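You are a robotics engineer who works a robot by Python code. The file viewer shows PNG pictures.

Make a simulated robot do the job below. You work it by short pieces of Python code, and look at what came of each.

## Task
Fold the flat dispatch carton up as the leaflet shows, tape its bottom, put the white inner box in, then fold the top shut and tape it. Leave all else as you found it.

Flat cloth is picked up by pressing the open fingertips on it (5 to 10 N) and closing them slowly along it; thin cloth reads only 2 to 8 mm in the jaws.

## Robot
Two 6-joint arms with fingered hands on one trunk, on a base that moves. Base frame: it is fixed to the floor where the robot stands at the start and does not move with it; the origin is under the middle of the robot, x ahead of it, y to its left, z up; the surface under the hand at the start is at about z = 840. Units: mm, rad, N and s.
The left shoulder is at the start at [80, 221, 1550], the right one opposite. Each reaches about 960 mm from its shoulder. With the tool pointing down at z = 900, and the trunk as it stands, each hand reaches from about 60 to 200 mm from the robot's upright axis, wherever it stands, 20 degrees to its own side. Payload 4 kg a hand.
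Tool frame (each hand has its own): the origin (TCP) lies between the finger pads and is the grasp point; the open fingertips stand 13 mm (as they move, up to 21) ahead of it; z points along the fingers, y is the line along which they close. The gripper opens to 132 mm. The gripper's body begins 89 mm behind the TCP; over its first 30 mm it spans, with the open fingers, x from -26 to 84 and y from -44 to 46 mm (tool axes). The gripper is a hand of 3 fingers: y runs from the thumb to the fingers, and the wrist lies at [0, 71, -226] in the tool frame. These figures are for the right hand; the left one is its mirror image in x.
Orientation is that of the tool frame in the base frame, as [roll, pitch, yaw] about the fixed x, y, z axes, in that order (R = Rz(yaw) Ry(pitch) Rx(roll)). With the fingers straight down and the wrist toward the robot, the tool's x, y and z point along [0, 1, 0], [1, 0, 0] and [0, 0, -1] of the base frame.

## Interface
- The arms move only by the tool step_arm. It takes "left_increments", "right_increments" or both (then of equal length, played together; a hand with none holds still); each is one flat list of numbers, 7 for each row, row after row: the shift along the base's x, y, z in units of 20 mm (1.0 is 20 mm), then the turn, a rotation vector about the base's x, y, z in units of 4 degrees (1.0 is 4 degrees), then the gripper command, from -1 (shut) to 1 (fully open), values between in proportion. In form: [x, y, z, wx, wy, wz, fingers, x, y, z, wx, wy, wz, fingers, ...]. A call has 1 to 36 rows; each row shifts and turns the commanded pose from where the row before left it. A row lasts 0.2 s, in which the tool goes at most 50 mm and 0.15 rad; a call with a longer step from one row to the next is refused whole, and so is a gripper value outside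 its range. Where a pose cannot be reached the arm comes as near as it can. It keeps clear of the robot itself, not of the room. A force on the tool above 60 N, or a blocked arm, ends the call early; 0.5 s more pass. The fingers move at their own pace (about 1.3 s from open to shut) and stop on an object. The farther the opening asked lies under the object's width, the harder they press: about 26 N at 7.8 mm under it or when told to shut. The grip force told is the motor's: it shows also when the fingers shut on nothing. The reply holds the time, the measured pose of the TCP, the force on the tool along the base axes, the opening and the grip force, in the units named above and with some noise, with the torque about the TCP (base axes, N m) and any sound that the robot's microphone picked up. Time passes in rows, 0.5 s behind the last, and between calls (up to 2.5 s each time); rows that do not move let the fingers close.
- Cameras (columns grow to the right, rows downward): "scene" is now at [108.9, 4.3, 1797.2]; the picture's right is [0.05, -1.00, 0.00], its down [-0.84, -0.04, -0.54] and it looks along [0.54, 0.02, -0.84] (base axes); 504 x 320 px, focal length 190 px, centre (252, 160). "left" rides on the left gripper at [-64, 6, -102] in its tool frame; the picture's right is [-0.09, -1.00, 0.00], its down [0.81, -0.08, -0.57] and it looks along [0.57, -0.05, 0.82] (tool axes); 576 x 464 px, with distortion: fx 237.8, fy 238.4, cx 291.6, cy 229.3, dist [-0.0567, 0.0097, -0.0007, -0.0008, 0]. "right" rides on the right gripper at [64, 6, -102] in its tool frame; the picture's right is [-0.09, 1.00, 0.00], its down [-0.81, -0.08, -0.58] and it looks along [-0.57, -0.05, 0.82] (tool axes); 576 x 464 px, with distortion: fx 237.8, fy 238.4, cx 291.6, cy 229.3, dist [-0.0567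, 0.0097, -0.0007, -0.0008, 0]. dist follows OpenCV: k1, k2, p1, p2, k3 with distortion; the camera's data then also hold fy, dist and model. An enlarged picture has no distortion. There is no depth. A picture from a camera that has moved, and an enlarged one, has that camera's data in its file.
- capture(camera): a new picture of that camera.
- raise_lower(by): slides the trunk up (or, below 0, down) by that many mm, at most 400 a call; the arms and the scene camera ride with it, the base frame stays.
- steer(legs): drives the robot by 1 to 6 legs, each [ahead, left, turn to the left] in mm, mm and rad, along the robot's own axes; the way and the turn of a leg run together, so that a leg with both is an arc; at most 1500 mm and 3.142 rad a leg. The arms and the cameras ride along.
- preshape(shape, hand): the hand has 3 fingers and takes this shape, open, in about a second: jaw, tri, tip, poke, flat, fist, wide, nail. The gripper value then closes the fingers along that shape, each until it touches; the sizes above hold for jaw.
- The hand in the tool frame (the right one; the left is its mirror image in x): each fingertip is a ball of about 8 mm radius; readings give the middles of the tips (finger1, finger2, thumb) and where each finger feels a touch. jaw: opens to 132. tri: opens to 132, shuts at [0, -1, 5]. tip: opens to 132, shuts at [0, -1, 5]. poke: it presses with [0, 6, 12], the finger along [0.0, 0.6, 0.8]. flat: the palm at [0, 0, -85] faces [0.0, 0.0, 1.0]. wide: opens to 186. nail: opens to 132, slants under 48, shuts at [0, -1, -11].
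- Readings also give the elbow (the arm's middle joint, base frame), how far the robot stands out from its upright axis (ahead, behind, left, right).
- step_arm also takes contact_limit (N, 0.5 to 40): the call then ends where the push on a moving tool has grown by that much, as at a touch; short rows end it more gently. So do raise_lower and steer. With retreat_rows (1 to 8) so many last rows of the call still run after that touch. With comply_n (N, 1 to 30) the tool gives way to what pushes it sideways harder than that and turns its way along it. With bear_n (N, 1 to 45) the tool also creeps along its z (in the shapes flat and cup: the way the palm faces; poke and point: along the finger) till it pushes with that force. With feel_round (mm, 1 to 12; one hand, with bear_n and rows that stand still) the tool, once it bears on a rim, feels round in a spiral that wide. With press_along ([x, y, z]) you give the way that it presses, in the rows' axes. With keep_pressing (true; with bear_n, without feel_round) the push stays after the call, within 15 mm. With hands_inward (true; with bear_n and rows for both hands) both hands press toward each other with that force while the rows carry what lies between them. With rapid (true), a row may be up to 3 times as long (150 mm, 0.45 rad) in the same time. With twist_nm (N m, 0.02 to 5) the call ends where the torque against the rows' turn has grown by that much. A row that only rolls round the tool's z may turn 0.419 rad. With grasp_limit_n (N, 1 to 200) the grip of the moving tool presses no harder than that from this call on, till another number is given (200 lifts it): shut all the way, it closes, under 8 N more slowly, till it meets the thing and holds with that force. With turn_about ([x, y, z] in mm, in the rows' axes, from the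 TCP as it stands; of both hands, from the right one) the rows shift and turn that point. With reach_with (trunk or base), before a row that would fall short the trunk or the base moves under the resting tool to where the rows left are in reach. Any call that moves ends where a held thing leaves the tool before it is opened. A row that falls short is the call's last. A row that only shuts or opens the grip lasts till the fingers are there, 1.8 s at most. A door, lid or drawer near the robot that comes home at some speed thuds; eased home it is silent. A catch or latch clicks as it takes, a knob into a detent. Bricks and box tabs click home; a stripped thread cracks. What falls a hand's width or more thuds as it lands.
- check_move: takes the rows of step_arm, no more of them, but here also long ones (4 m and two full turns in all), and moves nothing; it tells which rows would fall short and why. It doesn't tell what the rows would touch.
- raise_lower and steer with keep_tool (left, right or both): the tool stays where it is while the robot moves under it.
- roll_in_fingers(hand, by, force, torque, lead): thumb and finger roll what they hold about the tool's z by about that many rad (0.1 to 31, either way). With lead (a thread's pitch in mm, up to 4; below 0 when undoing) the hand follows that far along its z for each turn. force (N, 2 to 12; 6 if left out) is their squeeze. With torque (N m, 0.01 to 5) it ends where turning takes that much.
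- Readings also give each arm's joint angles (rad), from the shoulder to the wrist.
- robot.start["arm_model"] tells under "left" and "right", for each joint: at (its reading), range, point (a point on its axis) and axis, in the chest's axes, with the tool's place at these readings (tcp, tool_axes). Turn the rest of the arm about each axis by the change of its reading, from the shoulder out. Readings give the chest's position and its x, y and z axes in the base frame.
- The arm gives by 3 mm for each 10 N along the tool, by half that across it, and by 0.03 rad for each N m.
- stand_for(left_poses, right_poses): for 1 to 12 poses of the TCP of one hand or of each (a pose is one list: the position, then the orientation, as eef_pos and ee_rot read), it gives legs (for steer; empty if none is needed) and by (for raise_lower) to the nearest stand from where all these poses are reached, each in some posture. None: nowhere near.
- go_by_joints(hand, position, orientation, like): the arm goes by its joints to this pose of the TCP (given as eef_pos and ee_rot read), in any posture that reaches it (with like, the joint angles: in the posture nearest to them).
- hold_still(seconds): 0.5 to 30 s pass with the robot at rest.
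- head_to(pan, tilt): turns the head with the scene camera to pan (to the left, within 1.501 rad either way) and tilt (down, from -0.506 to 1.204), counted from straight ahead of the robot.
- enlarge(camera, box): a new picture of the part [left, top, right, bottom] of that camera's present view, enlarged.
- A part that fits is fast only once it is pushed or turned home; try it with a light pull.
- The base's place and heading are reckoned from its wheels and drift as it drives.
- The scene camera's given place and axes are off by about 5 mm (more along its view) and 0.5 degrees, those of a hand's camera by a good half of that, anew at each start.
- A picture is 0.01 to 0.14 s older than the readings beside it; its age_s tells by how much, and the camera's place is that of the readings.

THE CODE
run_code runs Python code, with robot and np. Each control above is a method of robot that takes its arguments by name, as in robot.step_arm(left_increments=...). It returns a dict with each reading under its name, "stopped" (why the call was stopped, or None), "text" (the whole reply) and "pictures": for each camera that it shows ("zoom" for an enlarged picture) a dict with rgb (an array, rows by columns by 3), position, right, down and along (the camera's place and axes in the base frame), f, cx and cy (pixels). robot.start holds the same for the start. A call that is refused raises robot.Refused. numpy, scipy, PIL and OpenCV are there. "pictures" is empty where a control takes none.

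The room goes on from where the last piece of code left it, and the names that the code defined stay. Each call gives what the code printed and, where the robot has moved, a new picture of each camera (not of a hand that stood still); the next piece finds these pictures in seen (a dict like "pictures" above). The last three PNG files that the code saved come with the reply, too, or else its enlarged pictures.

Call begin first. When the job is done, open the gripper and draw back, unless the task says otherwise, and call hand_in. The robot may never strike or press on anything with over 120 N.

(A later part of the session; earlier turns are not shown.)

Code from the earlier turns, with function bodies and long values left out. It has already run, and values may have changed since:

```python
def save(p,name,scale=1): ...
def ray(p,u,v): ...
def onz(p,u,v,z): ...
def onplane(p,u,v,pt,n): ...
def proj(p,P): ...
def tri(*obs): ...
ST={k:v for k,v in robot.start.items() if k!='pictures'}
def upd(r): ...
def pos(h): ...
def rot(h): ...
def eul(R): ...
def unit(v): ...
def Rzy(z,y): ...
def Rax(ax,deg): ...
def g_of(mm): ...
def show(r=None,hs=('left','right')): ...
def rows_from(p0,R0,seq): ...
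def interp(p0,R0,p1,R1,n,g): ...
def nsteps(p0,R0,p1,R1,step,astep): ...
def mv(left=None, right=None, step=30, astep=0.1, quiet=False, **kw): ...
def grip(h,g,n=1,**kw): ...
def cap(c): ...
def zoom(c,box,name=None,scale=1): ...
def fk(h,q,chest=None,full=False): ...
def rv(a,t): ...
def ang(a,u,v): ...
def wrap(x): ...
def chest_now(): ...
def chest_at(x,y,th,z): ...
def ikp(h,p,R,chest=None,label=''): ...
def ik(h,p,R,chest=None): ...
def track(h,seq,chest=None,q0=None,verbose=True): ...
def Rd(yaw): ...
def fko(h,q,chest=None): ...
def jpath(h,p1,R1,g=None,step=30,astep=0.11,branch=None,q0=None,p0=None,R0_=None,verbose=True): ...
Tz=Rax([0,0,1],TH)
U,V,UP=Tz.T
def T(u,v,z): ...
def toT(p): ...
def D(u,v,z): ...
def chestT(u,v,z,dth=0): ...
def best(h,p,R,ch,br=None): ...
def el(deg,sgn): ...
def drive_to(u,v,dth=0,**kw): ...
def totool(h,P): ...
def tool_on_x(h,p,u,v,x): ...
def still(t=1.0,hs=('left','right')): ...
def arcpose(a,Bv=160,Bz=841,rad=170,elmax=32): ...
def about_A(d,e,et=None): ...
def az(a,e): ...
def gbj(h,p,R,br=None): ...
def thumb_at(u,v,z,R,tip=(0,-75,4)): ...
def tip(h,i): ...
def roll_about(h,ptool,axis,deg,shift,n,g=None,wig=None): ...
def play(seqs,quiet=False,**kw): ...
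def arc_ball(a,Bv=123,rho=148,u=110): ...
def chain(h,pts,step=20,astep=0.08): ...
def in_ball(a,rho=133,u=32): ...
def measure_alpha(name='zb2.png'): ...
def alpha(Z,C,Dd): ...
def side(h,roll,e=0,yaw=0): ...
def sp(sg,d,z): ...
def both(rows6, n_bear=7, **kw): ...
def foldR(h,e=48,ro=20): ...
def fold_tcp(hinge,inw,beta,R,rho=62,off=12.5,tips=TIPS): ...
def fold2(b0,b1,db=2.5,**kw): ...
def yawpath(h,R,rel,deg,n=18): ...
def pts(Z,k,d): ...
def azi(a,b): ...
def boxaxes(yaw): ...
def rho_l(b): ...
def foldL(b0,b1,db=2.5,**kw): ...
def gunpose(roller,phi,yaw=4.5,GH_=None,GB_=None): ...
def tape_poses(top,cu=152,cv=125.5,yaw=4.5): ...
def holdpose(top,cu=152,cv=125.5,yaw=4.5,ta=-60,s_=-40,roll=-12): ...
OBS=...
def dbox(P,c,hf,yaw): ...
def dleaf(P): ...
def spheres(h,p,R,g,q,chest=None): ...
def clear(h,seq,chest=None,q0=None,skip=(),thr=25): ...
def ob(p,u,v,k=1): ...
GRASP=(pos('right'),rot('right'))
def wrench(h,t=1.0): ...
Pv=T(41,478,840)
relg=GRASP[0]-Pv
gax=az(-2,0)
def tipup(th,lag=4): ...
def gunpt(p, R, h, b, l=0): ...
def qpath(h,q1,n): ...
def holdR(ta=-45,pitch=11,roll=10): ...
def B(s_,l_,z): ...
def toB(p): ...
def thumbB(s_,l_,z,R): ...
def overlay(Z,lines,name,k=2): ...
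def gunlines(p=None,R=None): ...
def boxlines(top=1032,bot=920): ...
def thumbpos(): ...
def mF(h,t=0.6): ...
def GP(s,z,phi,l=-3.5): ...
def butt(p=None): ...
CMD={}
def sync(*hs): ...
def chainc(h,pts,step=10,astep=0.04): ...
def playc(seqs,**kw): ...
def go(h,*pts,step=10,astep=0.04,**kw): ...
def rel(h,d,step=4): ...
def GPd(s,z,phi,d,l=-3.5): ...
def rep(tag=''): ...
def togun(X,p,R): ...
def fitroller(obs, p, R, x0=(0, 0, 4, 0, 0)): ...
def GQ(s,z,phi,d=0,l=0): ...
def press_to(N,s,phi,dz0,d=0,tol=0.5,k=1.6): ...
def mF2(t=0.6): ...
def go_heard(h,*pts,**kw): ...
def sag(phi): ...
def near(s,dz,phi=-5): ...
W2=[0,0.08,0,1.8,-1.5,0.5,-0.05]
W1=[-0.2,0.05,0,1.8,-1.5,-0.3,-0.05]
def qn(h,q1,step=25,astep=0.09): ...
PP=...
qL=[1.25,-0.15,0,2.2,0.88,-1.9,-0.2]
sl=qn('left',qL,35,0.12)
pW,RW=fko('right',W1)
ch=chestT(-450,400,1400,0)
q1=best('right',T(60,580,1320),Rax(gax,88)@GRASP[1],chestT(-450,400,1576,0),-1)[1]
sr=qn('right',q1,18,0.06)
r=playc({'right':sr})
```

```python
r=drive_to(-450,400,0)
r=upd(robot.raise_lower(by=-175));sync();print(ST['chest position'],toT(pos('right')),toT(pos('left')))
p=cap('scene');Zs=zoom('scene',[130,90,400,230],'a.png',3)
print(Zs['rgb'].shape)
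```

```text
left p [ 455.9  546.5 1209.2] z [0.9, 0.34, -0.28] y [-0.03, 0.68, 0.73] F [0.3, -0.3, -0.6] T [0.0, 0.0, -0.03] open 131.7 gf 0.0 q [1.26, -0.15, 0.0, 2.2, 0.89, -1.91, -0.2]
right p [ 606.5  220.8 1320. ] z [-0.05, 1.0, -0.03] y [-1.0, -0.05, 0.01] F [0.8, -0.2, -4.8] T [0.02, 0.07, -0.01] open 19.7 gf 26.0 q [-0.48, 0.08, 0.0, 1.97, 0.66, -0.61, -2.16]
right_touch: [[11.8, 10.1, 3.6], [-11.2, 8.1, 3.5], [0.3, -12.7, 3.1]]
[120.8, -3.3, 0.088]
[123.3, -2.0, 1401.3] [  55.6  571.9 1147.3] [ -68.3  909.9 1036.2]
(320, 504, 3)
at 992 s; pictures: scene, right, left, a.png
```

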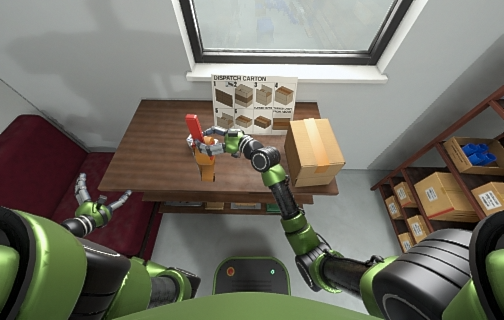

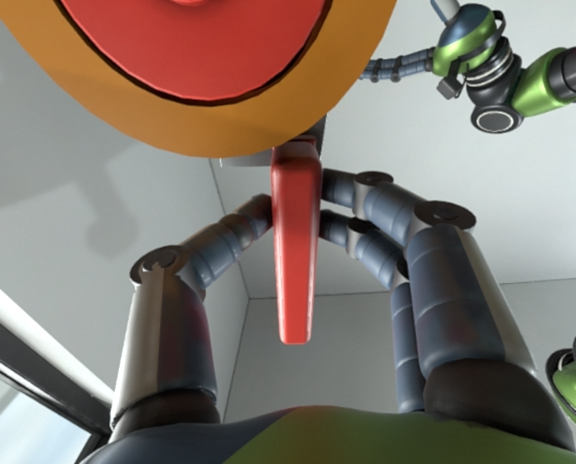

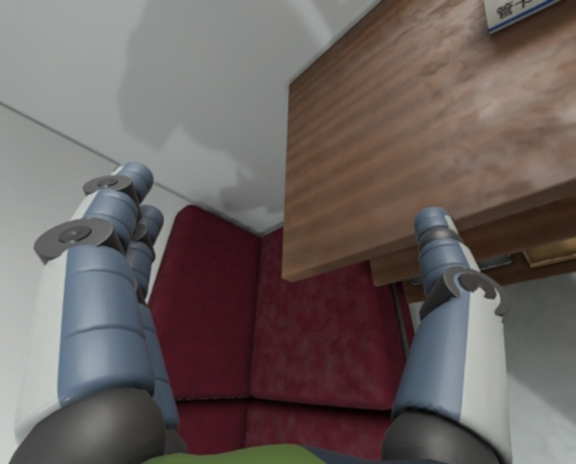

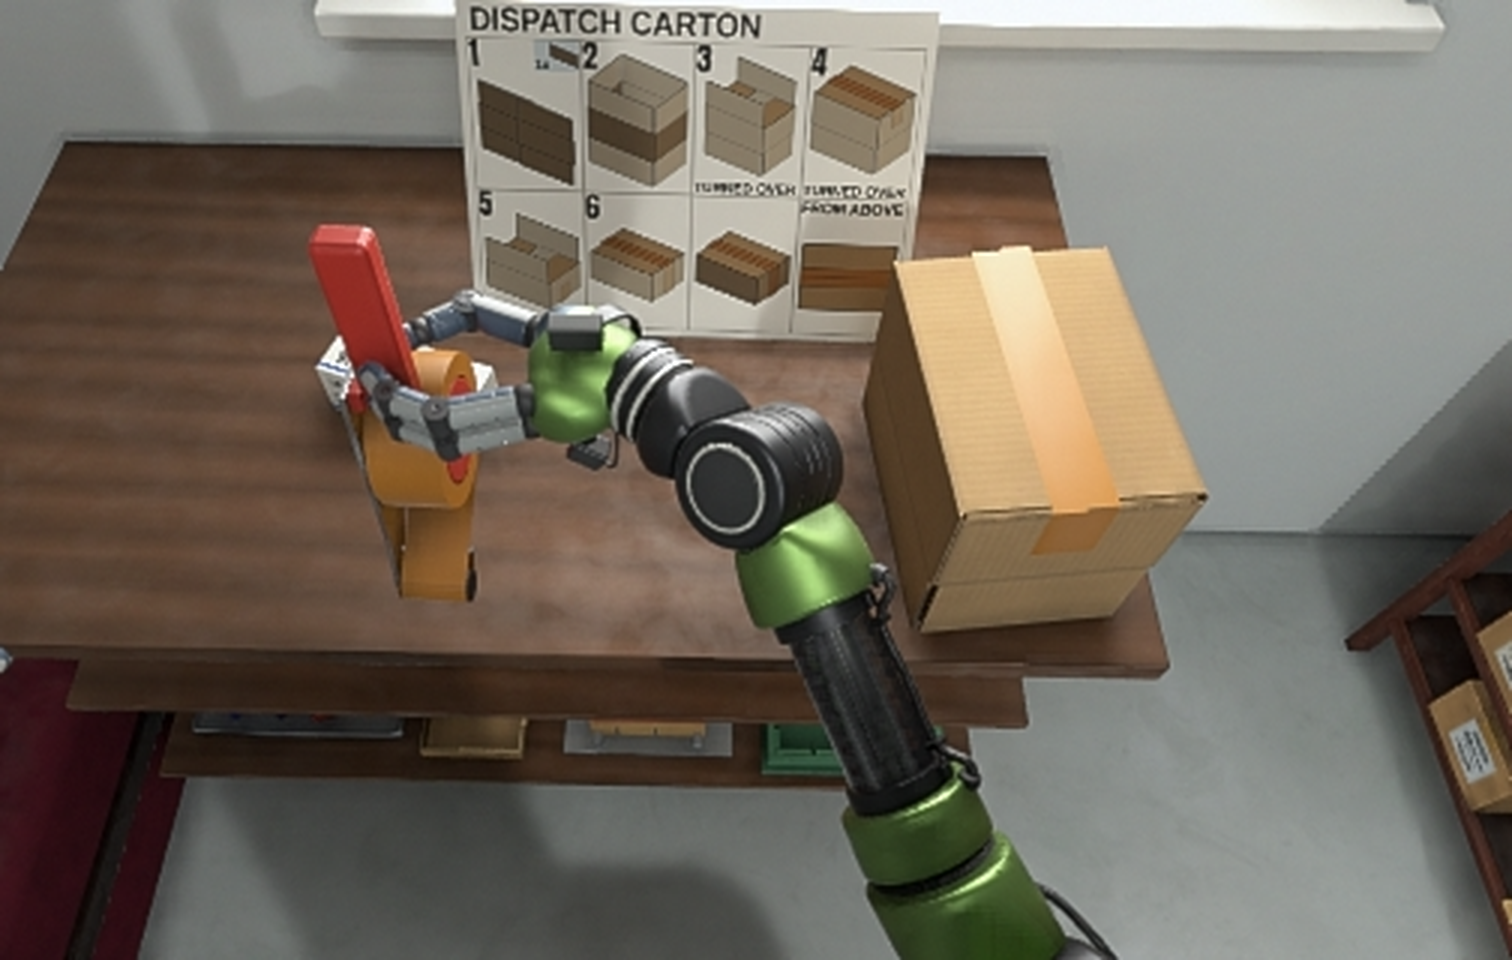

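```python
pts(Zs,3,{'corner':((1168,662),840),'edgeL':((0,645),840),'farR':((1048,157),840),'farL':((66,142),840),'leafR':((868,341),840),'leafL':((480,335),840)})
def tipdown(th,a=-3.6,slide=5,dz=0,off=np.zeros(3),lag=0):
    return (Pv+off+Rax(gax,th+1e-6)@(relg+V*slide)+UP*dz,Rax(gax,th-lag+1e-6)@GRASP[1]@Rax(np.array([0,0,1.]),a),-1.0)
seq=chainc('right',[tipdown(70,dz=50),tipdown(62,dz=22)],step=12,astep=0.05)
clear('right',seq)
playc({'right':seq});F0=mF('right',0.8);print(F0,butt(),toT(pos('right')))
Zs=zoom('scene',[160,110,270,200],'a.png',2)
```

```text
corner [ -2.9  -5.3 840. ]
edgeL [ 12.1 952.1 840. ]
farR [604.9 -20.3 840. ]
farL [ 629.1 1090.9  840. ]
leafR [336.5 207.5 840. ]
leafL [344.1 591.6 840. ]
right clearance ok
[-0.1  0.2 -3.9] (np.float64(293.2), 353, np.float64(295.6)) [  74.4  543.9 1056.9]
at 996 s; pictures: scene, right, a.png
```

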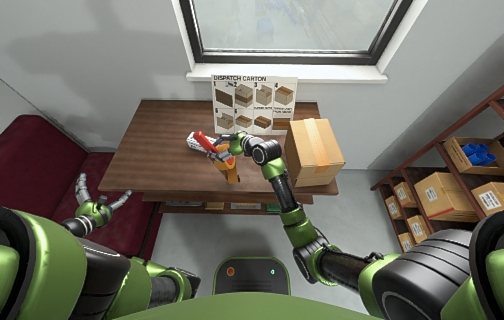

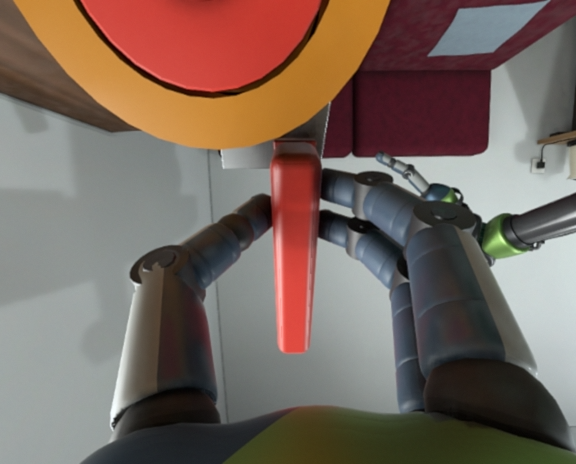

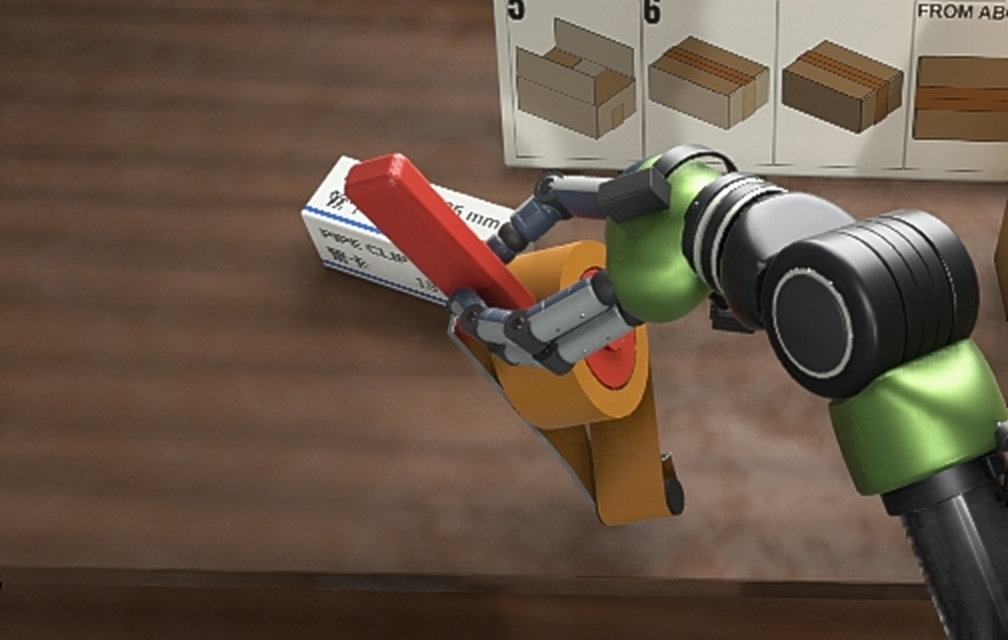

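```python
for th,dz in ((56,12),(54,6),(52,2)):
    go('right',tipdown(th,dz=dz),step=4,astep=0.03);F=mF('right');print(th,dz,(F-F0).round(1),butt())
    if F[2]-F0[2]>1.2:break
for th in (42,30,18,8):
    playc({'right':[tipdown(t,dz=dz*th/52) for t in np.linspace(th+10 if th==8 else th+12 if th<42 else 52,th,7)[1:]]});F=mF('right');print(th,(F-F0).round(1),butt())
Zs=zoom('scene',[150,120,260,210],'a.png',2)
```

```text
56 12 [-0.2 -0.1 -0.2] (np.float64(292.9), 355, np.float64(294.4))
54 6 [0.5 0.1 0.3] (np.float64(293.0), 355, np.float64(294.1))
52 2 [0.6 0.5 3.4] (np.float64(291.5), 350, np.float64(292.8))
42 [0.3 0.6 2.7] (np.float64(290.9), 346, np.float64(291.9))
30 [0.  0.5 2.3] (np.float64(291.2), 344, np.float64(300.0))
18 [-0.2 -0.4  1.3] (np.float64(210.7), 372, np.float64(292.0))
code128:11: RuntimeWarning: Mean of empty slice.
  y1=ys.max();c=lambda a,b:xs[(ys>=a)&(ys<=b)].mean()
numpy/_core/_methods.py:144: RuntimeWarning: invalid value encountered in scalar divide
  ret = ret.dtype.type(ret / rcount)
8 [ 0.  -0.   2.1] (np.float64(298.1), 415, np.float64(nan))
at 1010 s; pictures: scene, right, a.png
```

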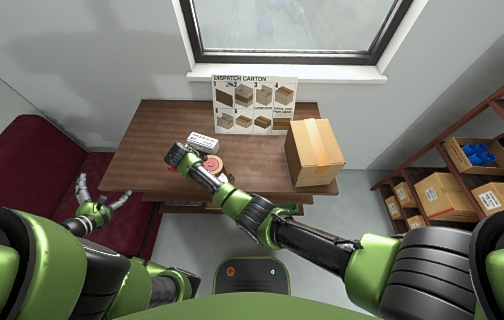

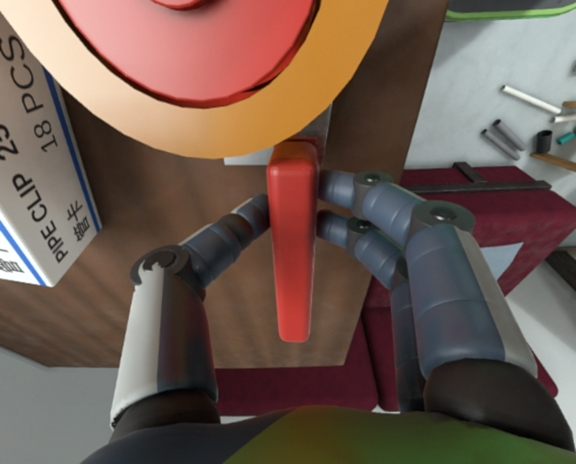

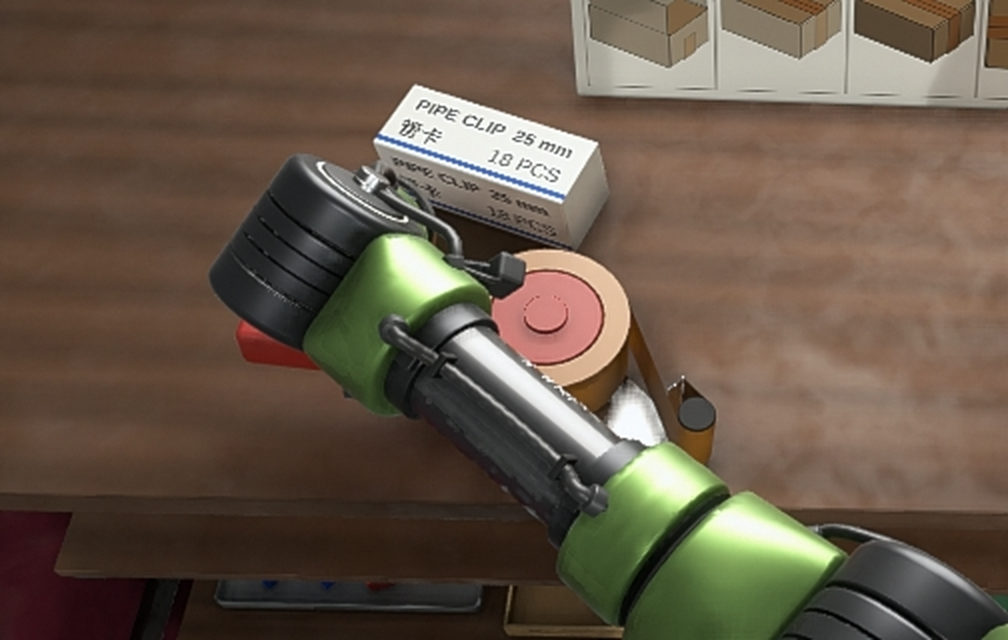

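```python
for th in (5,3,1.5,0.5,0,-0.6):
    go('right',tipdown(th),step=4,astep=0.03);F=mF('right');print(th,(F-F0).round(1),toT(pos('right')))
    if F[2]-F0[2]>4.0:break
go('right',(None,None,g_of(60)));playc({'right':[(*CMD['right'],g_of(60))]*4})
print(mF('right'),ST['right_opening'])
go('right',(CMD['right'][0]+UP*70,None),step=12)
p=cap('right');save(p,'b.png',2)
```

```text
5 [ 0.2 -0.2  2. ] [ 77.6 677.2 886.4]
3 [ 0.1 -0.1  1.6] [ 78.5 678.4 880.1]
1.5 [-0.1 -0.9  2.2] [ 77.4 680.5 874.1]
0.5 [0.9 0.5 4.3] [ 80.5 681.8 871.5]
[0.3 0.3 0. ] 59.5
at 1021 s; pictures: scene, right, b.png
```

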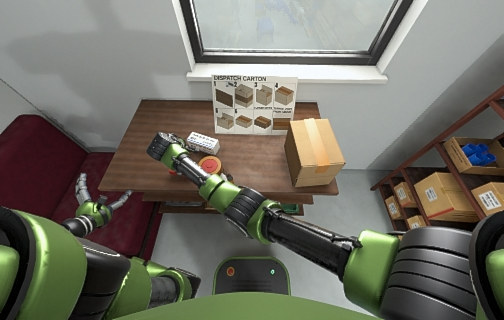

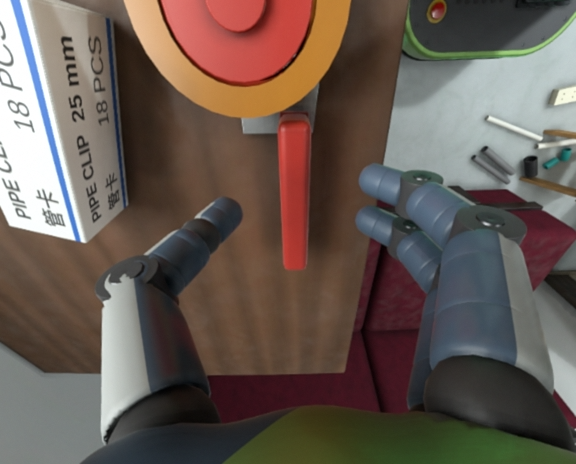

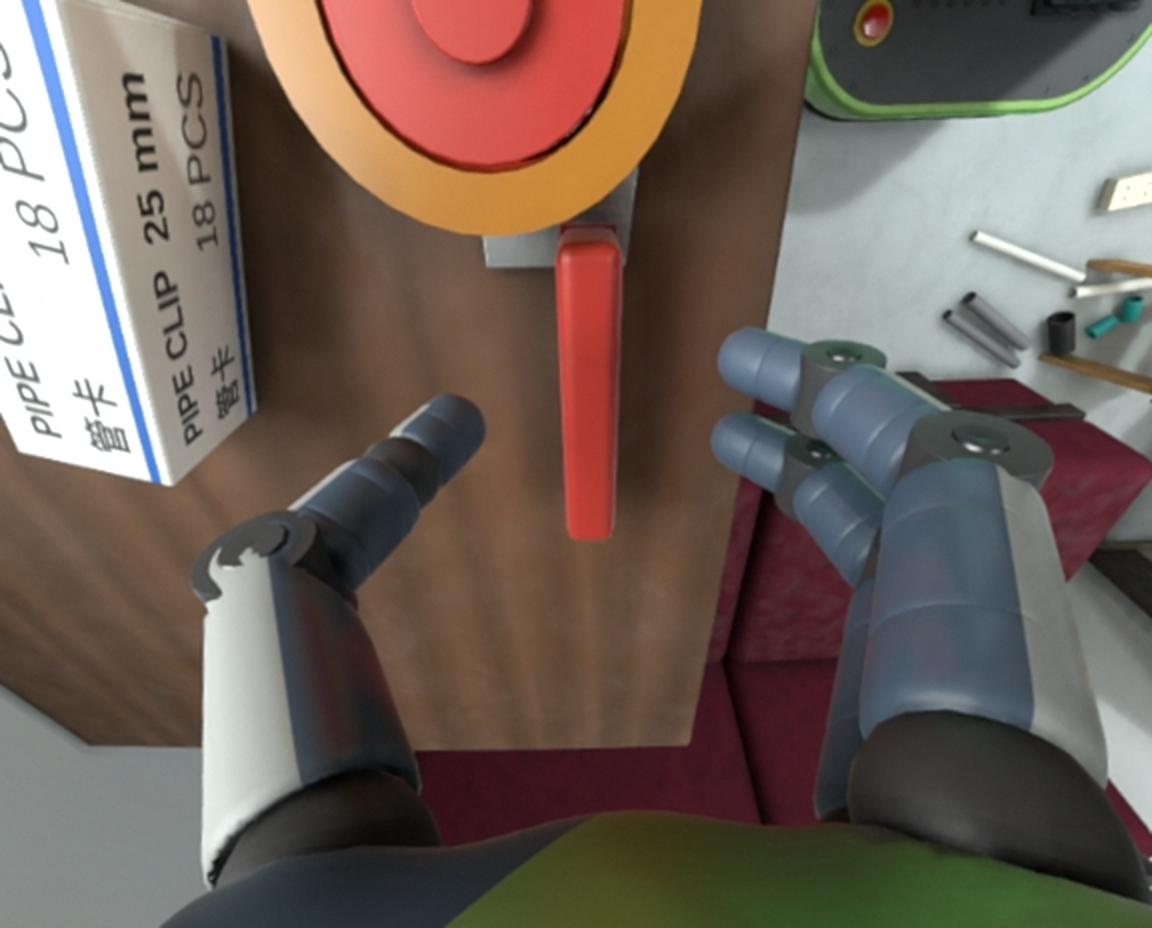

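```python
print([toT(onz(p,u/2,v/2,z)).round() for u,v,z in ((590,245,888),(590,538,888),(472,0,900))])
go('right',(T(60,600,1030),None),step=20)
```

```text
[array([ 77., 647., 888.]), array([ 84., 771., 888.]), array([100., 591., 900.])]
at 1023 s; pictures: scene, right
```

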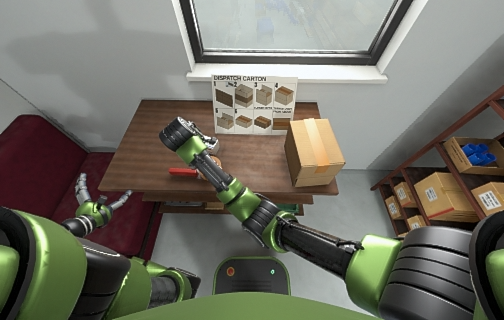

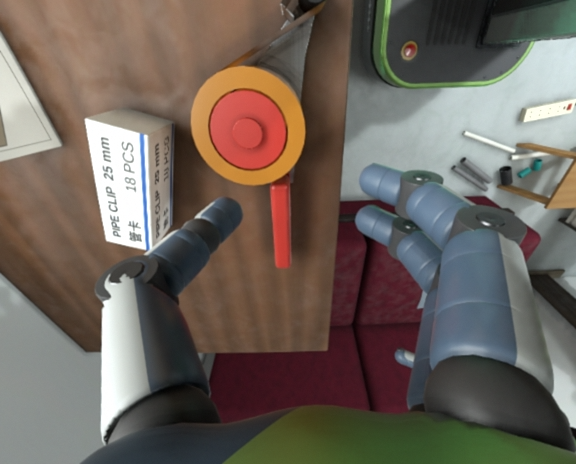

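```python
PICW={'right':cap('right'),'scene':zoom('scene',[170,115,250,175])}
for bu in (-350,-420,-500):
  print('base',bu)
  for dzc in (250,350,450,550):
    row=[]
    for br in (-1,1):
        row.append([ '%5.2f'%max(-.99,min(best('right',T(154,125-117,1000),side('right',ro),chestT(bu,125,1000+dzc,0),br)[0],9)) for ro in range(-40,221,20)])
    print(dzc,'-',' '.join(row[0]));print(dzc,'+',' '.join(row[1]))
print('      ',' '.join('%5d'%r for r in range(-40,221,20)))
```

```text
base -350
250 -  0.20 -0.05  0.37  0.51  0.38  0.16 -0.06 -0.24 -0.38 -0.47 -0.48 -0.42 -0.30 -0.13
250 +  0.68  0.60  0.54  0.51  0.38  0.16 -0.06 -0.24 -0.38 -0.47 -0.48 -0.42 -0.30 -0.13
350 -  0.48  0.08  0.07  0.47  0.52  0.31  0.10 -0.10 -0.27 -0.41 -0.49 -0.50 -0.44 -0.31
350 +  0.69  0.79  0.77  0.69  0.52  0.31  0.10 -0.10 -0.27 -0.41 -0.49 -0.50 -0.44 -0.31
450 -  0.55  0.39 -0.03  0.18  0.56  0.47  0.27  0.07 -0.11 -0.26 -0.39 -0.47 -0.49 -0.45
450 +  0.55  0.72  0.80  0.77  0.65  0.47  0.27  0.07 -0.11 -0.26 -0.39 -0.47 -0.49 -0.45
550 -  0.35  0.60  0.32 -0.12  0.27  0.63  0.47  0.29  0.13 -0.00 -0.99 -0.99 -0.99 -0.99
550 +  0.35  0.60  0.76  0.82  0.77  0.64  0.47  0.29  0.13 -0.00 -0.99 -0.99 -0.99 -0.99
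base -420
250 -  0.26 -0.10  0.34  0.65  0.45  0.23  0.02 -0.17 -0.32 -0.42 -0.47 -0.44 -0.34 -0.18
250 +  0.82  0.81  0.75  0.65  0.45  0.23  0.02 -0.17 -0.32 -0.42 -0.47 -0.44 -0.34 -0.18
350 -  0.54  0.13  0.04  0.45  0.58  0.38  0.17 -0.03 -0.20 -0.34 -0.43 -0.47 -0.45 -0.35
350 +  0.71  0.83  0.84  0.75  0.58  0.38  0.17 -0.03 -0.20 -0.34 -0.43 -0.48 -0.45 -0.35
450 -  0.56  0.45  0.01  0.15  0.55  0.54  0.34  0.16 -0.01 -0.15 -0.25 -0.99 -0.99 -0.99
450 +  0.56  0.75  0.85  0.83  0.71  0.54  0.34  0.16 -0.01 -0.15 -0.25 -0.99 -0.99 -0.99
550 - -0.99 -0.99  0.44 -0.04  0.21  0.58  0.57  0.42 -0.99 -0.99 -0.99 -0.99 -0.99 -0.99
550 + -0.99 -0.99  0.66  0.82  0.84  0.72  0.57  0.42 -0.99 -0.99 -0.99 -0.99 -0.99 -0.99
base -500
250 -  0.37 -0.08  0.25  0.65  0.53  0.32  0.12 -0.07 -0.22 -0.34 -0.42 -0.45 -0.41 -0.28
250 +  0.83  0.91  0.86  0.72  0.53  0.32  0.12 -0.07 -0.22 -0.34 -0.42 -0.45 -0.41 -0.28
350 -  0.66  0.23 -0.05  0.38  0.66  0.47  0.27  0.09 -0.07 -0.19 -0.99 -0.99 -0.99 -0.99
350 +  0.70  0.85  0.89  0.82  0.66  0.47  0.27  0.09 -0.07 -0.19 -0.99 -0.99 -0.99 -0.99
450 - -0.99  0.62  0.15  0.04  0.46  0.64  0.47  0.32 -0.99 -0.99 -0.99 -0.99 -0.99 -0.99
450 + -0.99  0.65  0.84  0.89  0.80  0.64  0.47  0.32 -0.99 -0.99 -0.99 -0.99 -0.99 -0.99
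550 - -0.99 -0.99 -0.99 -0.99 -0.99 -0.99 -0.99 -0.99 -0.99 -0.99 -0.99 -0.99 -0.99 -0.99
550 + -0.99 -0.99 -0.99 -0.99 -0.99 -0.99 -0.99 -0.99 -0.99 -0.99 -0.99 -0.99 -0.99 -0.99
         -40   -20     0    20    40    60    80   100   120   140   160   180   200   220
at 1023 s; pictures: 1090_zoom.png
```

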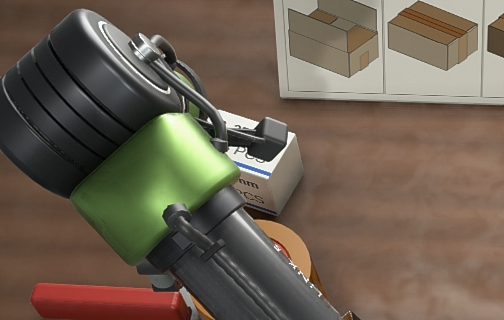

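```python
OBS['roller']=((47,493,868),(24,18,28),0);OBS['roll']=((100,591,870),(55,55,30),0);OBS['handle']=((80,715,868),(12,70,20),0)
ch=chestT(-400,125,1450,0)
for h,br,sg in (('right',1,-1),('left',-1,1)):
    print(h,[(round(best(h,T(u,125+sg*d,z),side(h,ro),ch,br)[0],2)) for u,d,z,ro in ((154,140,978,5),(154,102,978,5),(154,102,1035,30),(170,102,1035,60),(190,102,965,95),(190,140,965,95),(190,140,963,0),(170,102,1000,45),(154,102,896,90),(154,150,900,90))],best(h,T(154,125+sg*160,1040),side(h,5),ch,br)[1].round(2))
show()
r=upd(robot.raise_lower(by=175));sync()
sr=qn('right',W1,30,0.12);print([toT(x[0]).round() for x in sr[::4]]);clear('right',sr)
```

```text
right [0.79, 0.87, 0.76, 0.5, 0.32, 0.28, 0.8, 0.7, 0.48, 0.42] [ 0.4  0.1  0.   1.4 -1.6  1.3  0.1]
left [-0.03, -0.04, 0.49, 0.5, 0.32, 0.28, 0.18, 0.66, 0.48, 0.42] [ 0.4  0.1  0.   1.4  1.5 -1.3 -3. ]
left p [ 454.6  547.  1034.5] z [0.9, 0.34, -0.28] y [-0.03, 0.68, 0.73] F [0.2, 0.0, 0.1] T [-0.03, -0.01, 0.01] open 131.7 gf 0.1 q [1.26, -0.15, 0.0, 2.2, 0.89, -1.91, -0.2]
right p [ 608.6  249.7 1027.1] z [-0.0, 0.01, -1.0] y [-0.99, -0.12, 0.0] F [0.6, -0.2, 0.0] T [-0.02, -0.02, 0.0] open 59.5 gf 0.0 q [-0.87, 0.59, 0.0, 1.51, -0.5, -1.59, -2.44]
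[array([  79.,  592., 1198.]), array([ 156.,  554., 1197.]), array([ 220.,  505., 1214.]), array([ 262.,  452., 1243.]), array([ 279.,  402., 1275.]), array([ 273.,  361., 1303.]), array([ 251.,  329., 1319.])]
right clearance ok
at 1026 s; pictures: scene, right, left
```

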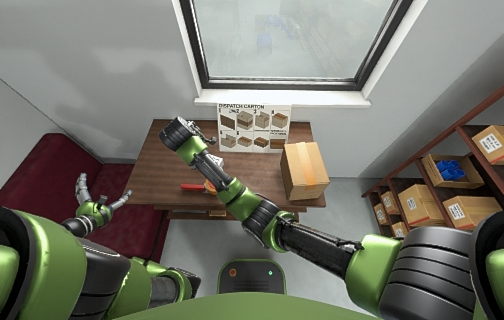

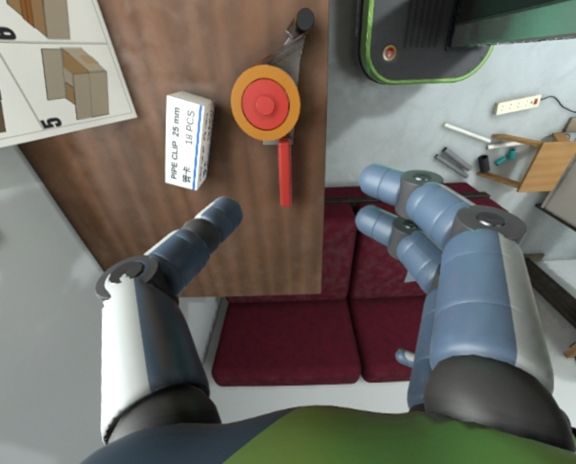

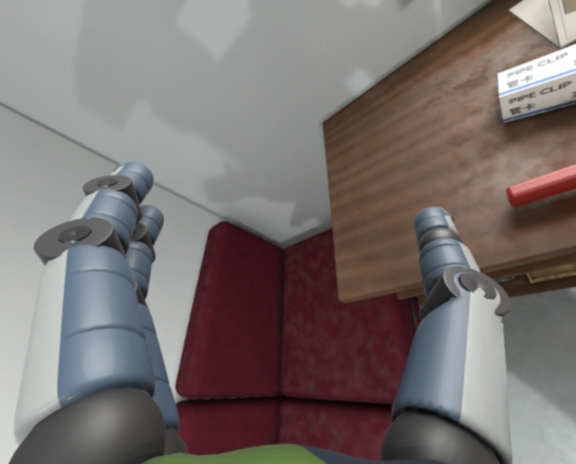

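```python
PICW['right2']=cap('right')
L1=[0.9,0.0,0,1.9,0.0,-0.35,-0.1];L2=[0.9,0,0,1.9,0,0.4,-0.1]
sl=qn('left',L1,35,0.13);sr=qn('right',W1,35,0.13);print([toT(x[0]).round() for x in sl[::4]],toT(fko('left',L2)[0]));clear('left',sl)
sl=[(p,R,g_of(50)) for p,R,g in sl];sr=[(p,R,g_of(50)) for p,R,g in sr]
r=playc({'left':sl,'right':sr});show(r)
PICW['scene2']=zoom('scene',[170,125,250,185],'a.png',2)
def gq(h,q):
    p,R=fko(h,q);r=upd(robot.go_by_joints(hand=h,position=[float(x) for x in p],orientation=eul(R),like=[float(x) for x in q]));show(r,(h,));sync(h)
gq('right',W2);gq('left',L2)
```

```text
[array([ -60.,  938., 1207.]), array([ -41., 1036., 1223.]), array([ -25., 1087., 1280.]), array([   7., 1072., 1360.])] [ -66.7  979.6 1486.8]
left clearance ok
left p [ 516.1  716.6 1360.5] z [0.49, 0.61, 0.62] y [-0.28, -0.57, 0.77] F [-0.4, 0.5, 0.1] T [0.0, 0.0, 0.01] open 50.0 gf 0.1 q [0.91, 0.0, 0.0, 1.9, 0.04, -0.35, -0.13]
right p [ 811.5  -18.4 1323.1] z [0.74, 0.62, 0.25] y [-0.63, 0.78, -0.08] F [0.0, -0.7, -0.8] T [0.0, 0.0, -0.01] open 50.4 gf 0.0 q [-0.2, 0.05, 0.0, 1.8, -1.51, -0.3, -0.04]
left joints allow a turn about the tool's z of: [0.0, -2.793] | right joints allow a turn about the tool's z of: [0.0, 0.0]
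right p [ 744.3   13.  1326. ] z [0.26, 0.95, 0.15] y [-0.91, 0.29, -0.3] F [0.6, 0.8, 0.1] T [-0.04, -0.01, -0.01] open 50.5 gf 0.1 q [0.0, 0.07, 0.0, 1.8, -1.48, 0.5, -0.07]
left p [ 452.   617.7 1485.6] z [0.13, 0.09, 0.99] y [-0.48, -0.87, 0.14] F [-0.3, 0.7, -0.8] T [0.03, 0.02, 0.03] open 50.4 gf 0.0 q [0.9, -0.0, 0.0, 1.9, 0.01, 0.41, -0.1]
at 1035 s; pictures: scene, right, left, a.png
```

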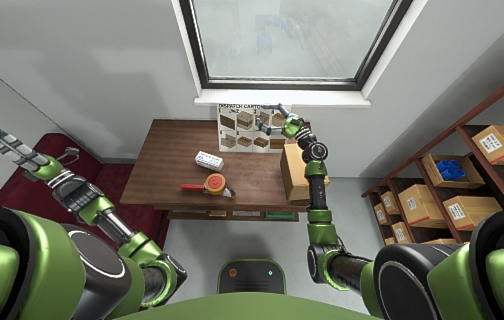

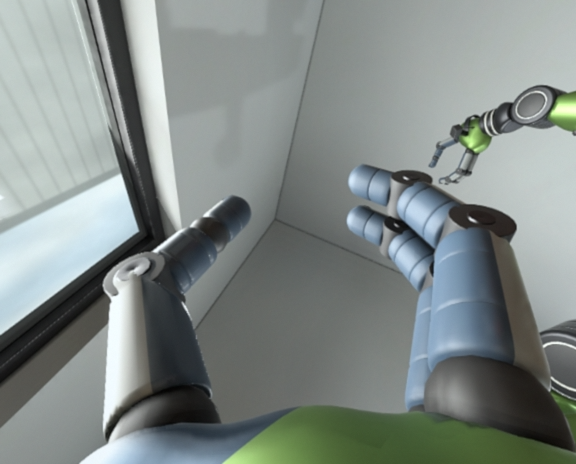

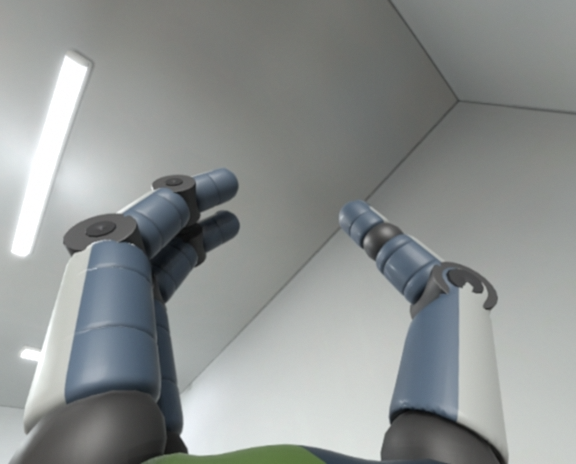

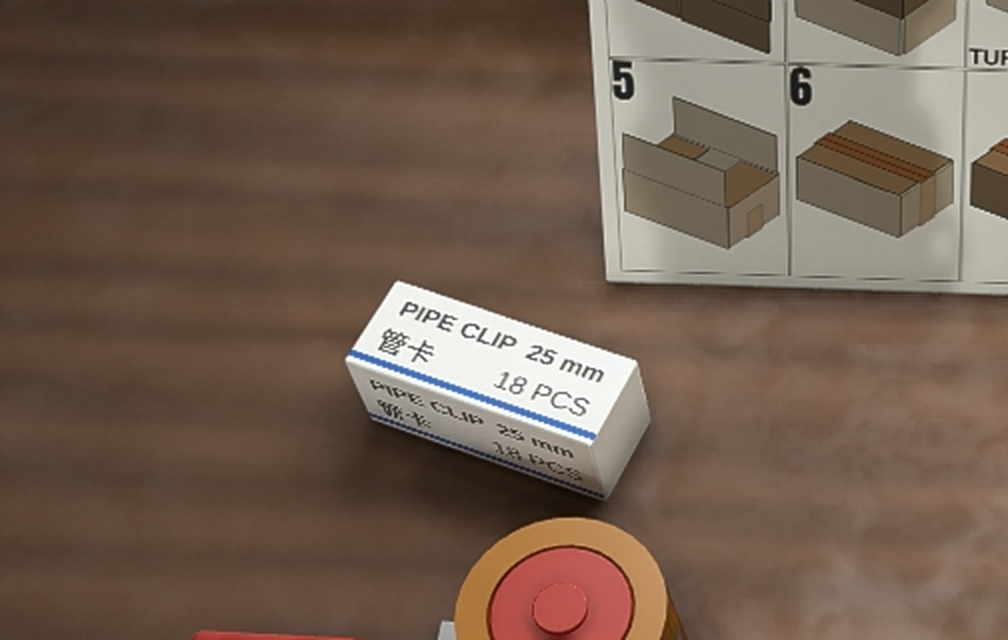

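```python
Zw=PICW['scene2']
for n,uv in (('botNR',(605,499)),('botNL',(371,419)),('botFR',(651,416))): print(n,toT(onz(Zw,uv[0]/2,uv[1]/2,840)))
for n,a_,b_ in (('topNR',(592,441),(203,104)),('topNL',(346,358),(192,190)),('topFR',(638,361),(167,94)),('topFL',(398,281),(165,183))):
    X,e=tri(ob(Zw,*a_,2),ob(PICW['right2'],*b_,1));print(n,toT(X),e)
ch=chestT(-400,125,1450,0)
qs={h:best(h,T(154,125+sg*175,1030),side(h,5,yaw=4.7),ch,1)[1] for h,sg in (('right',-1),('left',1))};print(qs)
sq={h:qn(h,qs[h],35,0.13) for h in qs}
for h in sq: print(h,[toT(x[0]).round() for x in sq[h][::3]]);clear(h,sq[h])
```

```text
botNR [202.6 582.8 840. ]
botNL [254.6 720.8 840. ]
botFR [256.6 561.6 840. ]
topNR [182.4 574.3 936.6] [0.6 0.6]
topNL [252.5 717.7 906.5] [0.4 0.4]
topFR [231.  556.5 934.7] [2.3 2.3]
topFL [270.6 681.5 952.2] [0.8 0.8]
{'right': array([ 0.4,  0.2,  0. ,  1.3, -1.6,  1.4,  0. ]), 'left': array([ 0.4,  0.1,  0. ,  1.4, -1.6,  1.2,  0.1])}
right [array([ 175.,  340., 1299.]), array([ 159.,  292., 1226.]), array([ 118.,  235., 1169.])]
right clearance {('carton', 'cam'): (10, 7)}
left [array([ -46.,  962., 1481.]), array([  10.,  901., 1459.]), array([  61.,  831., 1422.]), array([  99.,  757., 1369.]), array([ 120.,  684., 1304.]), array([ 120.,  618., 1230.]), array([ 100.,  566., 1155.])]
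left clearance ok
at 1035 s; pictures: none, as the robot has not moved
```

```python
r=drive_to(-400,125,0);sync()
Z1=zoom('scene',[215,125,305,205],'a.png',2)
sq={h:qn(h,qs[h],35,0.13) for h in qs}
for h in sq: print(h,[toT(x[0]).round() for x in sq[h][::3]]);clear(h,sq[h])
overlay(Z1,boxlines(1028,920),'a.png')
```

```text
left p [ 522.7  347.5 1487.7] z [0.13, 0.09, 0.99] y [-0.49, -0.86, 0.14] F [0.7, -0.6, -0.6] T [-0.01, 0.04, 0.03] open 50.4 gf 0.0 q [0.9, -0.0, 0.0, 1.9, 0.01, 0.41, -0.1]
right p [ 812.9 -256.9 1324.1] z [0.27, 0.95, 0.14] y [-0.91, 0.3, -0.3] F [-0.6, 0.6, -0.6] T [0.04, 0.0, 0.0] open 50.5 gf 0.0 q [0.0, 0.07, 0.0, 1.8, -1.48, 0.5, -0.07]
[189.5, -271.1, 0.076]
right [array([ 219.,   64., 1298.]), array([ 203.,   16., 1225.]), array([ 161.,  -42., 1170.])]
right clearance ok
left [array([   1.,  687., 1483.]), array([  57.,  625., 1461.]), array([ 107.,  555., 1423.]), array([ 146.,  480., 1371.]), array([ 166.,  406., 1306.]), array([ 166.,  341., 1232.]), array([ 145.,  288., 1156.])]
left clearance ok
at 1038 s; pictures: scene, right, left, a.png
```

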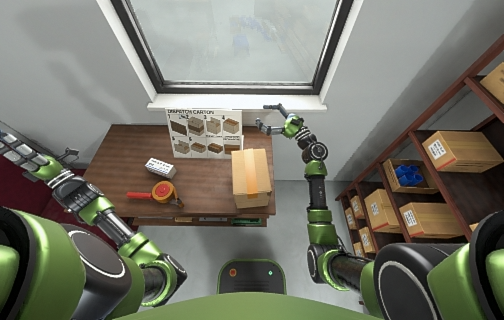

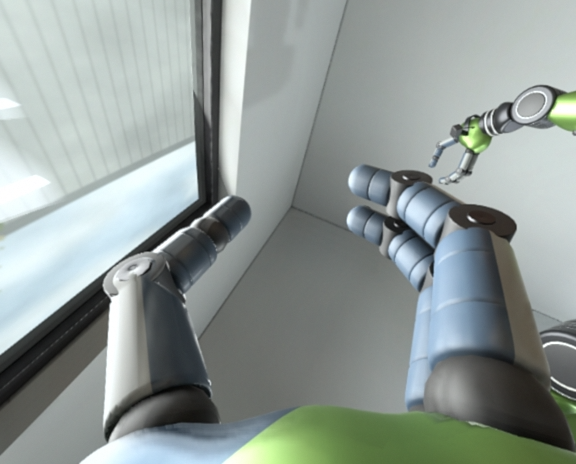

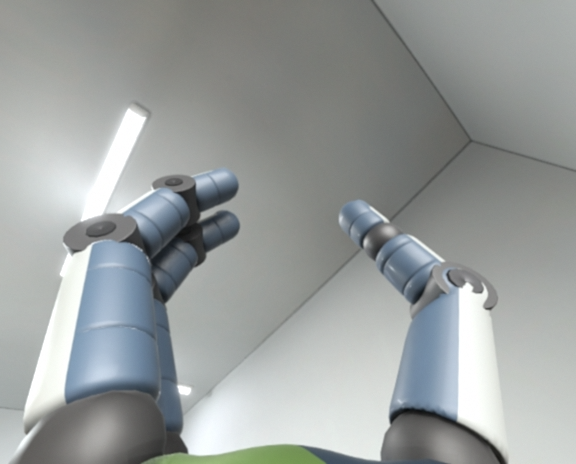

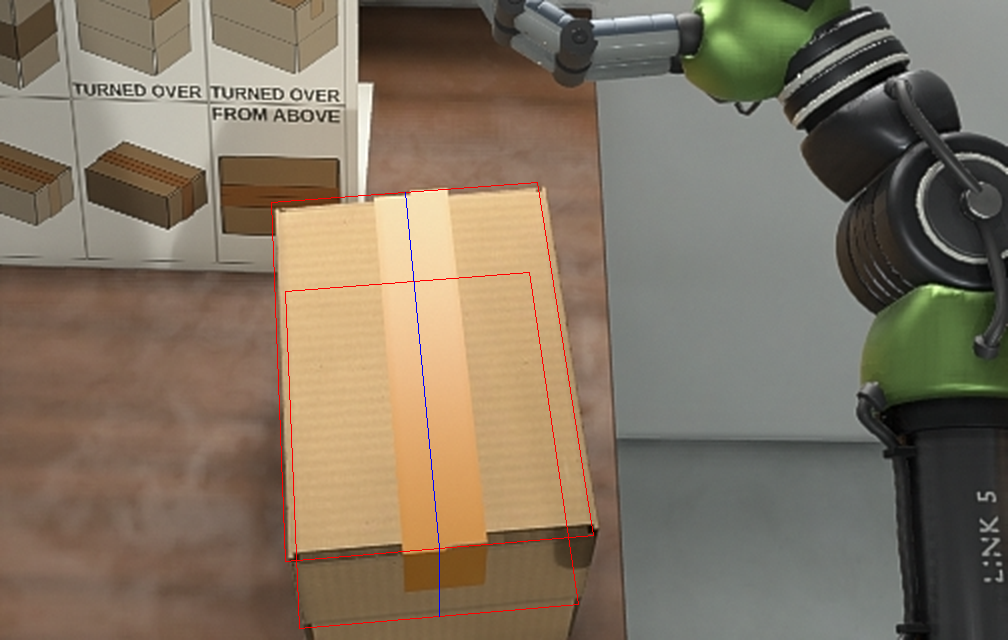

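```python
r=playc(sq)
r=upd(robot.raise_lower(by=1450-ST['chest position'][2]));sync()
def sp(h,l,z,ro,s=0,yaw=4.7): return (B(s,-2+(l if h=='left' else -l),z),side(h,ro,yaw=yaw),g_of(50))
sq={h:chainc(h,[sp(h,150,1010,5),sp(h,122,980,5)],step=15,astep=0.06) for h in ('left','right')}
for h in sq: clear(h,sq[h])
r=playc(sq);show(r)
Z1=zoom('scene',[160,110,340,220],'a.png',2)
```

```text
left clearance {('carton', 'tip'): (19, 4)}
right clearance {('carton', 'tip'): (23, 6)}
left p [723.6 -97.  977.7] z [0.17, -0.99, -0.0] y [-0.98, -0.17, 0.09] F [0.6, -0.2, -0.3] T [-0.06, 0.0, 0.01] open 50.4 gf 0.1 q [0.34, 0.07, 0.0, 1.34, -1.56, 1.12, -0.09]
right p [ 767.9 -339.1  980.8] z [-0.17, 0.99, 0.0] y [-0.98, -0.17, 0.09] F [-0.4, 0.3, 0.2] T [0.01, 0.0, -0.03] open 50.5 gf 0.1 q [0.27, 0.26, 0.0, 1.1, -1.56, 1.24, -0.14]
left joints allow a turn about the tool's z of: [1.571, -1.92] | right joints allow a turn about the tool's z of: [2.094, -1.047]
at 1048 s; pictures: scene, right, left, a.png
```

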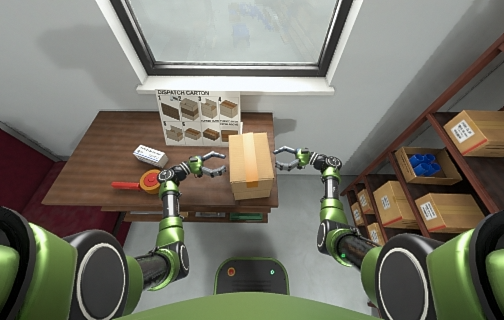

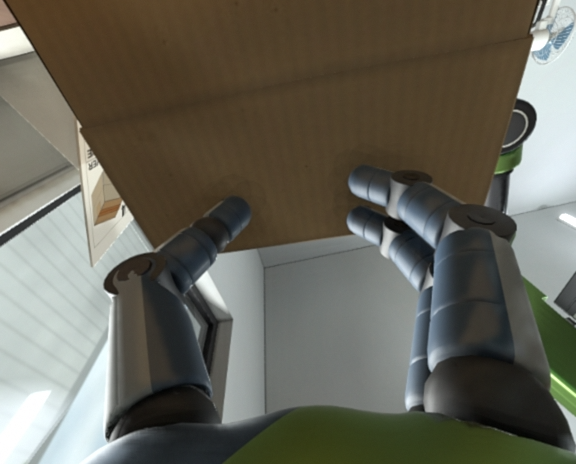

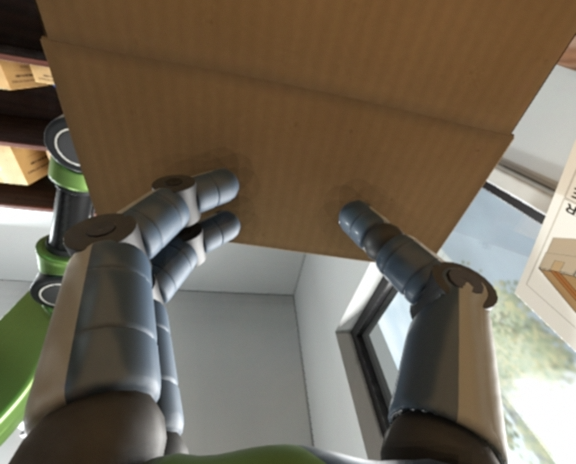

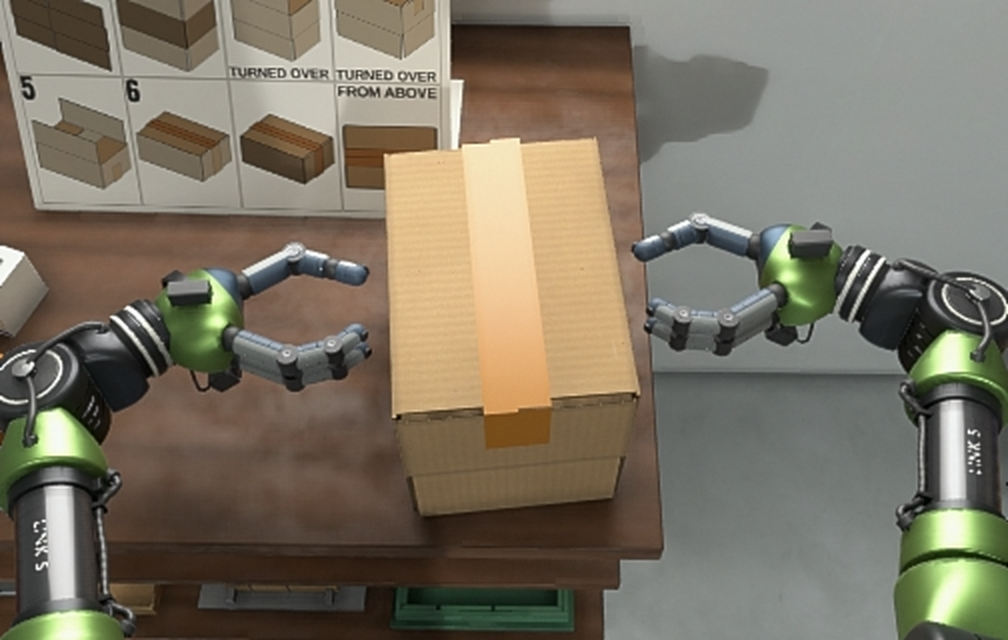

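```python
r=playc({h:chainc(h,[sp(h,105,980,5)],step=6) for h in ('left','right')})
r=both([((0,0,0),(0,0,0))]*6,n_bear=8)
r=both([((0,0,4),(0,0,0))]*5,n_bear=8)
still(0.6)
Z1=zoom('scene',[190,110,310,220],'a.png',2)
```

```text
left p [ 729.  -116.2  978.6] z [0.17, -0.98, -0.0] y [-0.98, -0.17, 0.09] F [-1.4, 8.8, -1.1] T [0.02, -0.03, 0.09] open 49.5 gf 0.1 q [0.29, 0.06, 0.0, 1.35, -1.55, 1.06, -0.08]
right p [ 764.  -317.9  980. ] z [-0.17, 0.99, -0.0] y [-0.98, -0.17, 0.09] F [1.5, -10.2, 0.3] T [-0.04, 0.01, -0.05] open 48.8 gf 0.1 q [0.23, 0.23, 0.0, 1.14, -1.55, 1.19, -0.13]
left_mean force: [-1.12, 6.47, -0.15] | left_touch: [[-9.7, 32.7, 13.8], [13.0, 32.6, 13.8], [0.7, -36.7, 15.4]] | right_mean force: [1.17, -6.64, 0.36] | right_touch: [[12.1, 33.2, 14.9], [-11.1, 34.4, 14.8], [0.1, -36.1, 14.8]] | left joints allow a turn about the tool's z of: [1.571, -2.094] | right joints allow a turn about the tool's z of: [2.094, -1.222]
mid [155.8 122.8 979.3] dist 204.71895369017494
left p [ 728.  -116.   997.5] z [0.17, -0.99, -0.0] y [-0.98, -0.17, 0.09] F [-1.3, 8.4, 0.1] T [-0.06, -0.02, -0.18] open 49.6 gf 0.0 q [0.29, 0.05, 0.0, 1.42, -1.58, 1.07, -0.02]
right p [ 764.7 -318.3  999.9] z [-0.17, 0.99, -0.0] y [-0.98, -0.17, 0.09] F [2.7, -9.1, -0.7] T [-0.05, -0.01, 0.13] open 49.3 gf 0.0 q [0.23, 0.21, 0.0, 1.23, -1.58, 1.19, -0.06]
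left_touch: [[-9.7, 33.2, 13.9], [12.5, 32.1, 14.6], [1.8, -36.6, 13.5]] | right_touch: [[11.6, 32.8, 13.9], [-11.3, 33.2, 14.3], [0.2, -36.8, 14.4]] | left joints allow a turn about the tool's z of: [1.571, -1.92] | right joints allow a turn about the tool's z of: [1.92, -1.396]
mid [155.6 122.8 998.7] dist 205.61600132285426
mean F (table axes) {'left': [-0.58, 8.86, -0.27], 'right': [0.73, -8.89, -0.88]} {'left': [146.2, 225.0, 997.8], 'right': [165.1, 20.2, 1000.2]}
at 1053 s; pictures: scene, right, left, a.png
```

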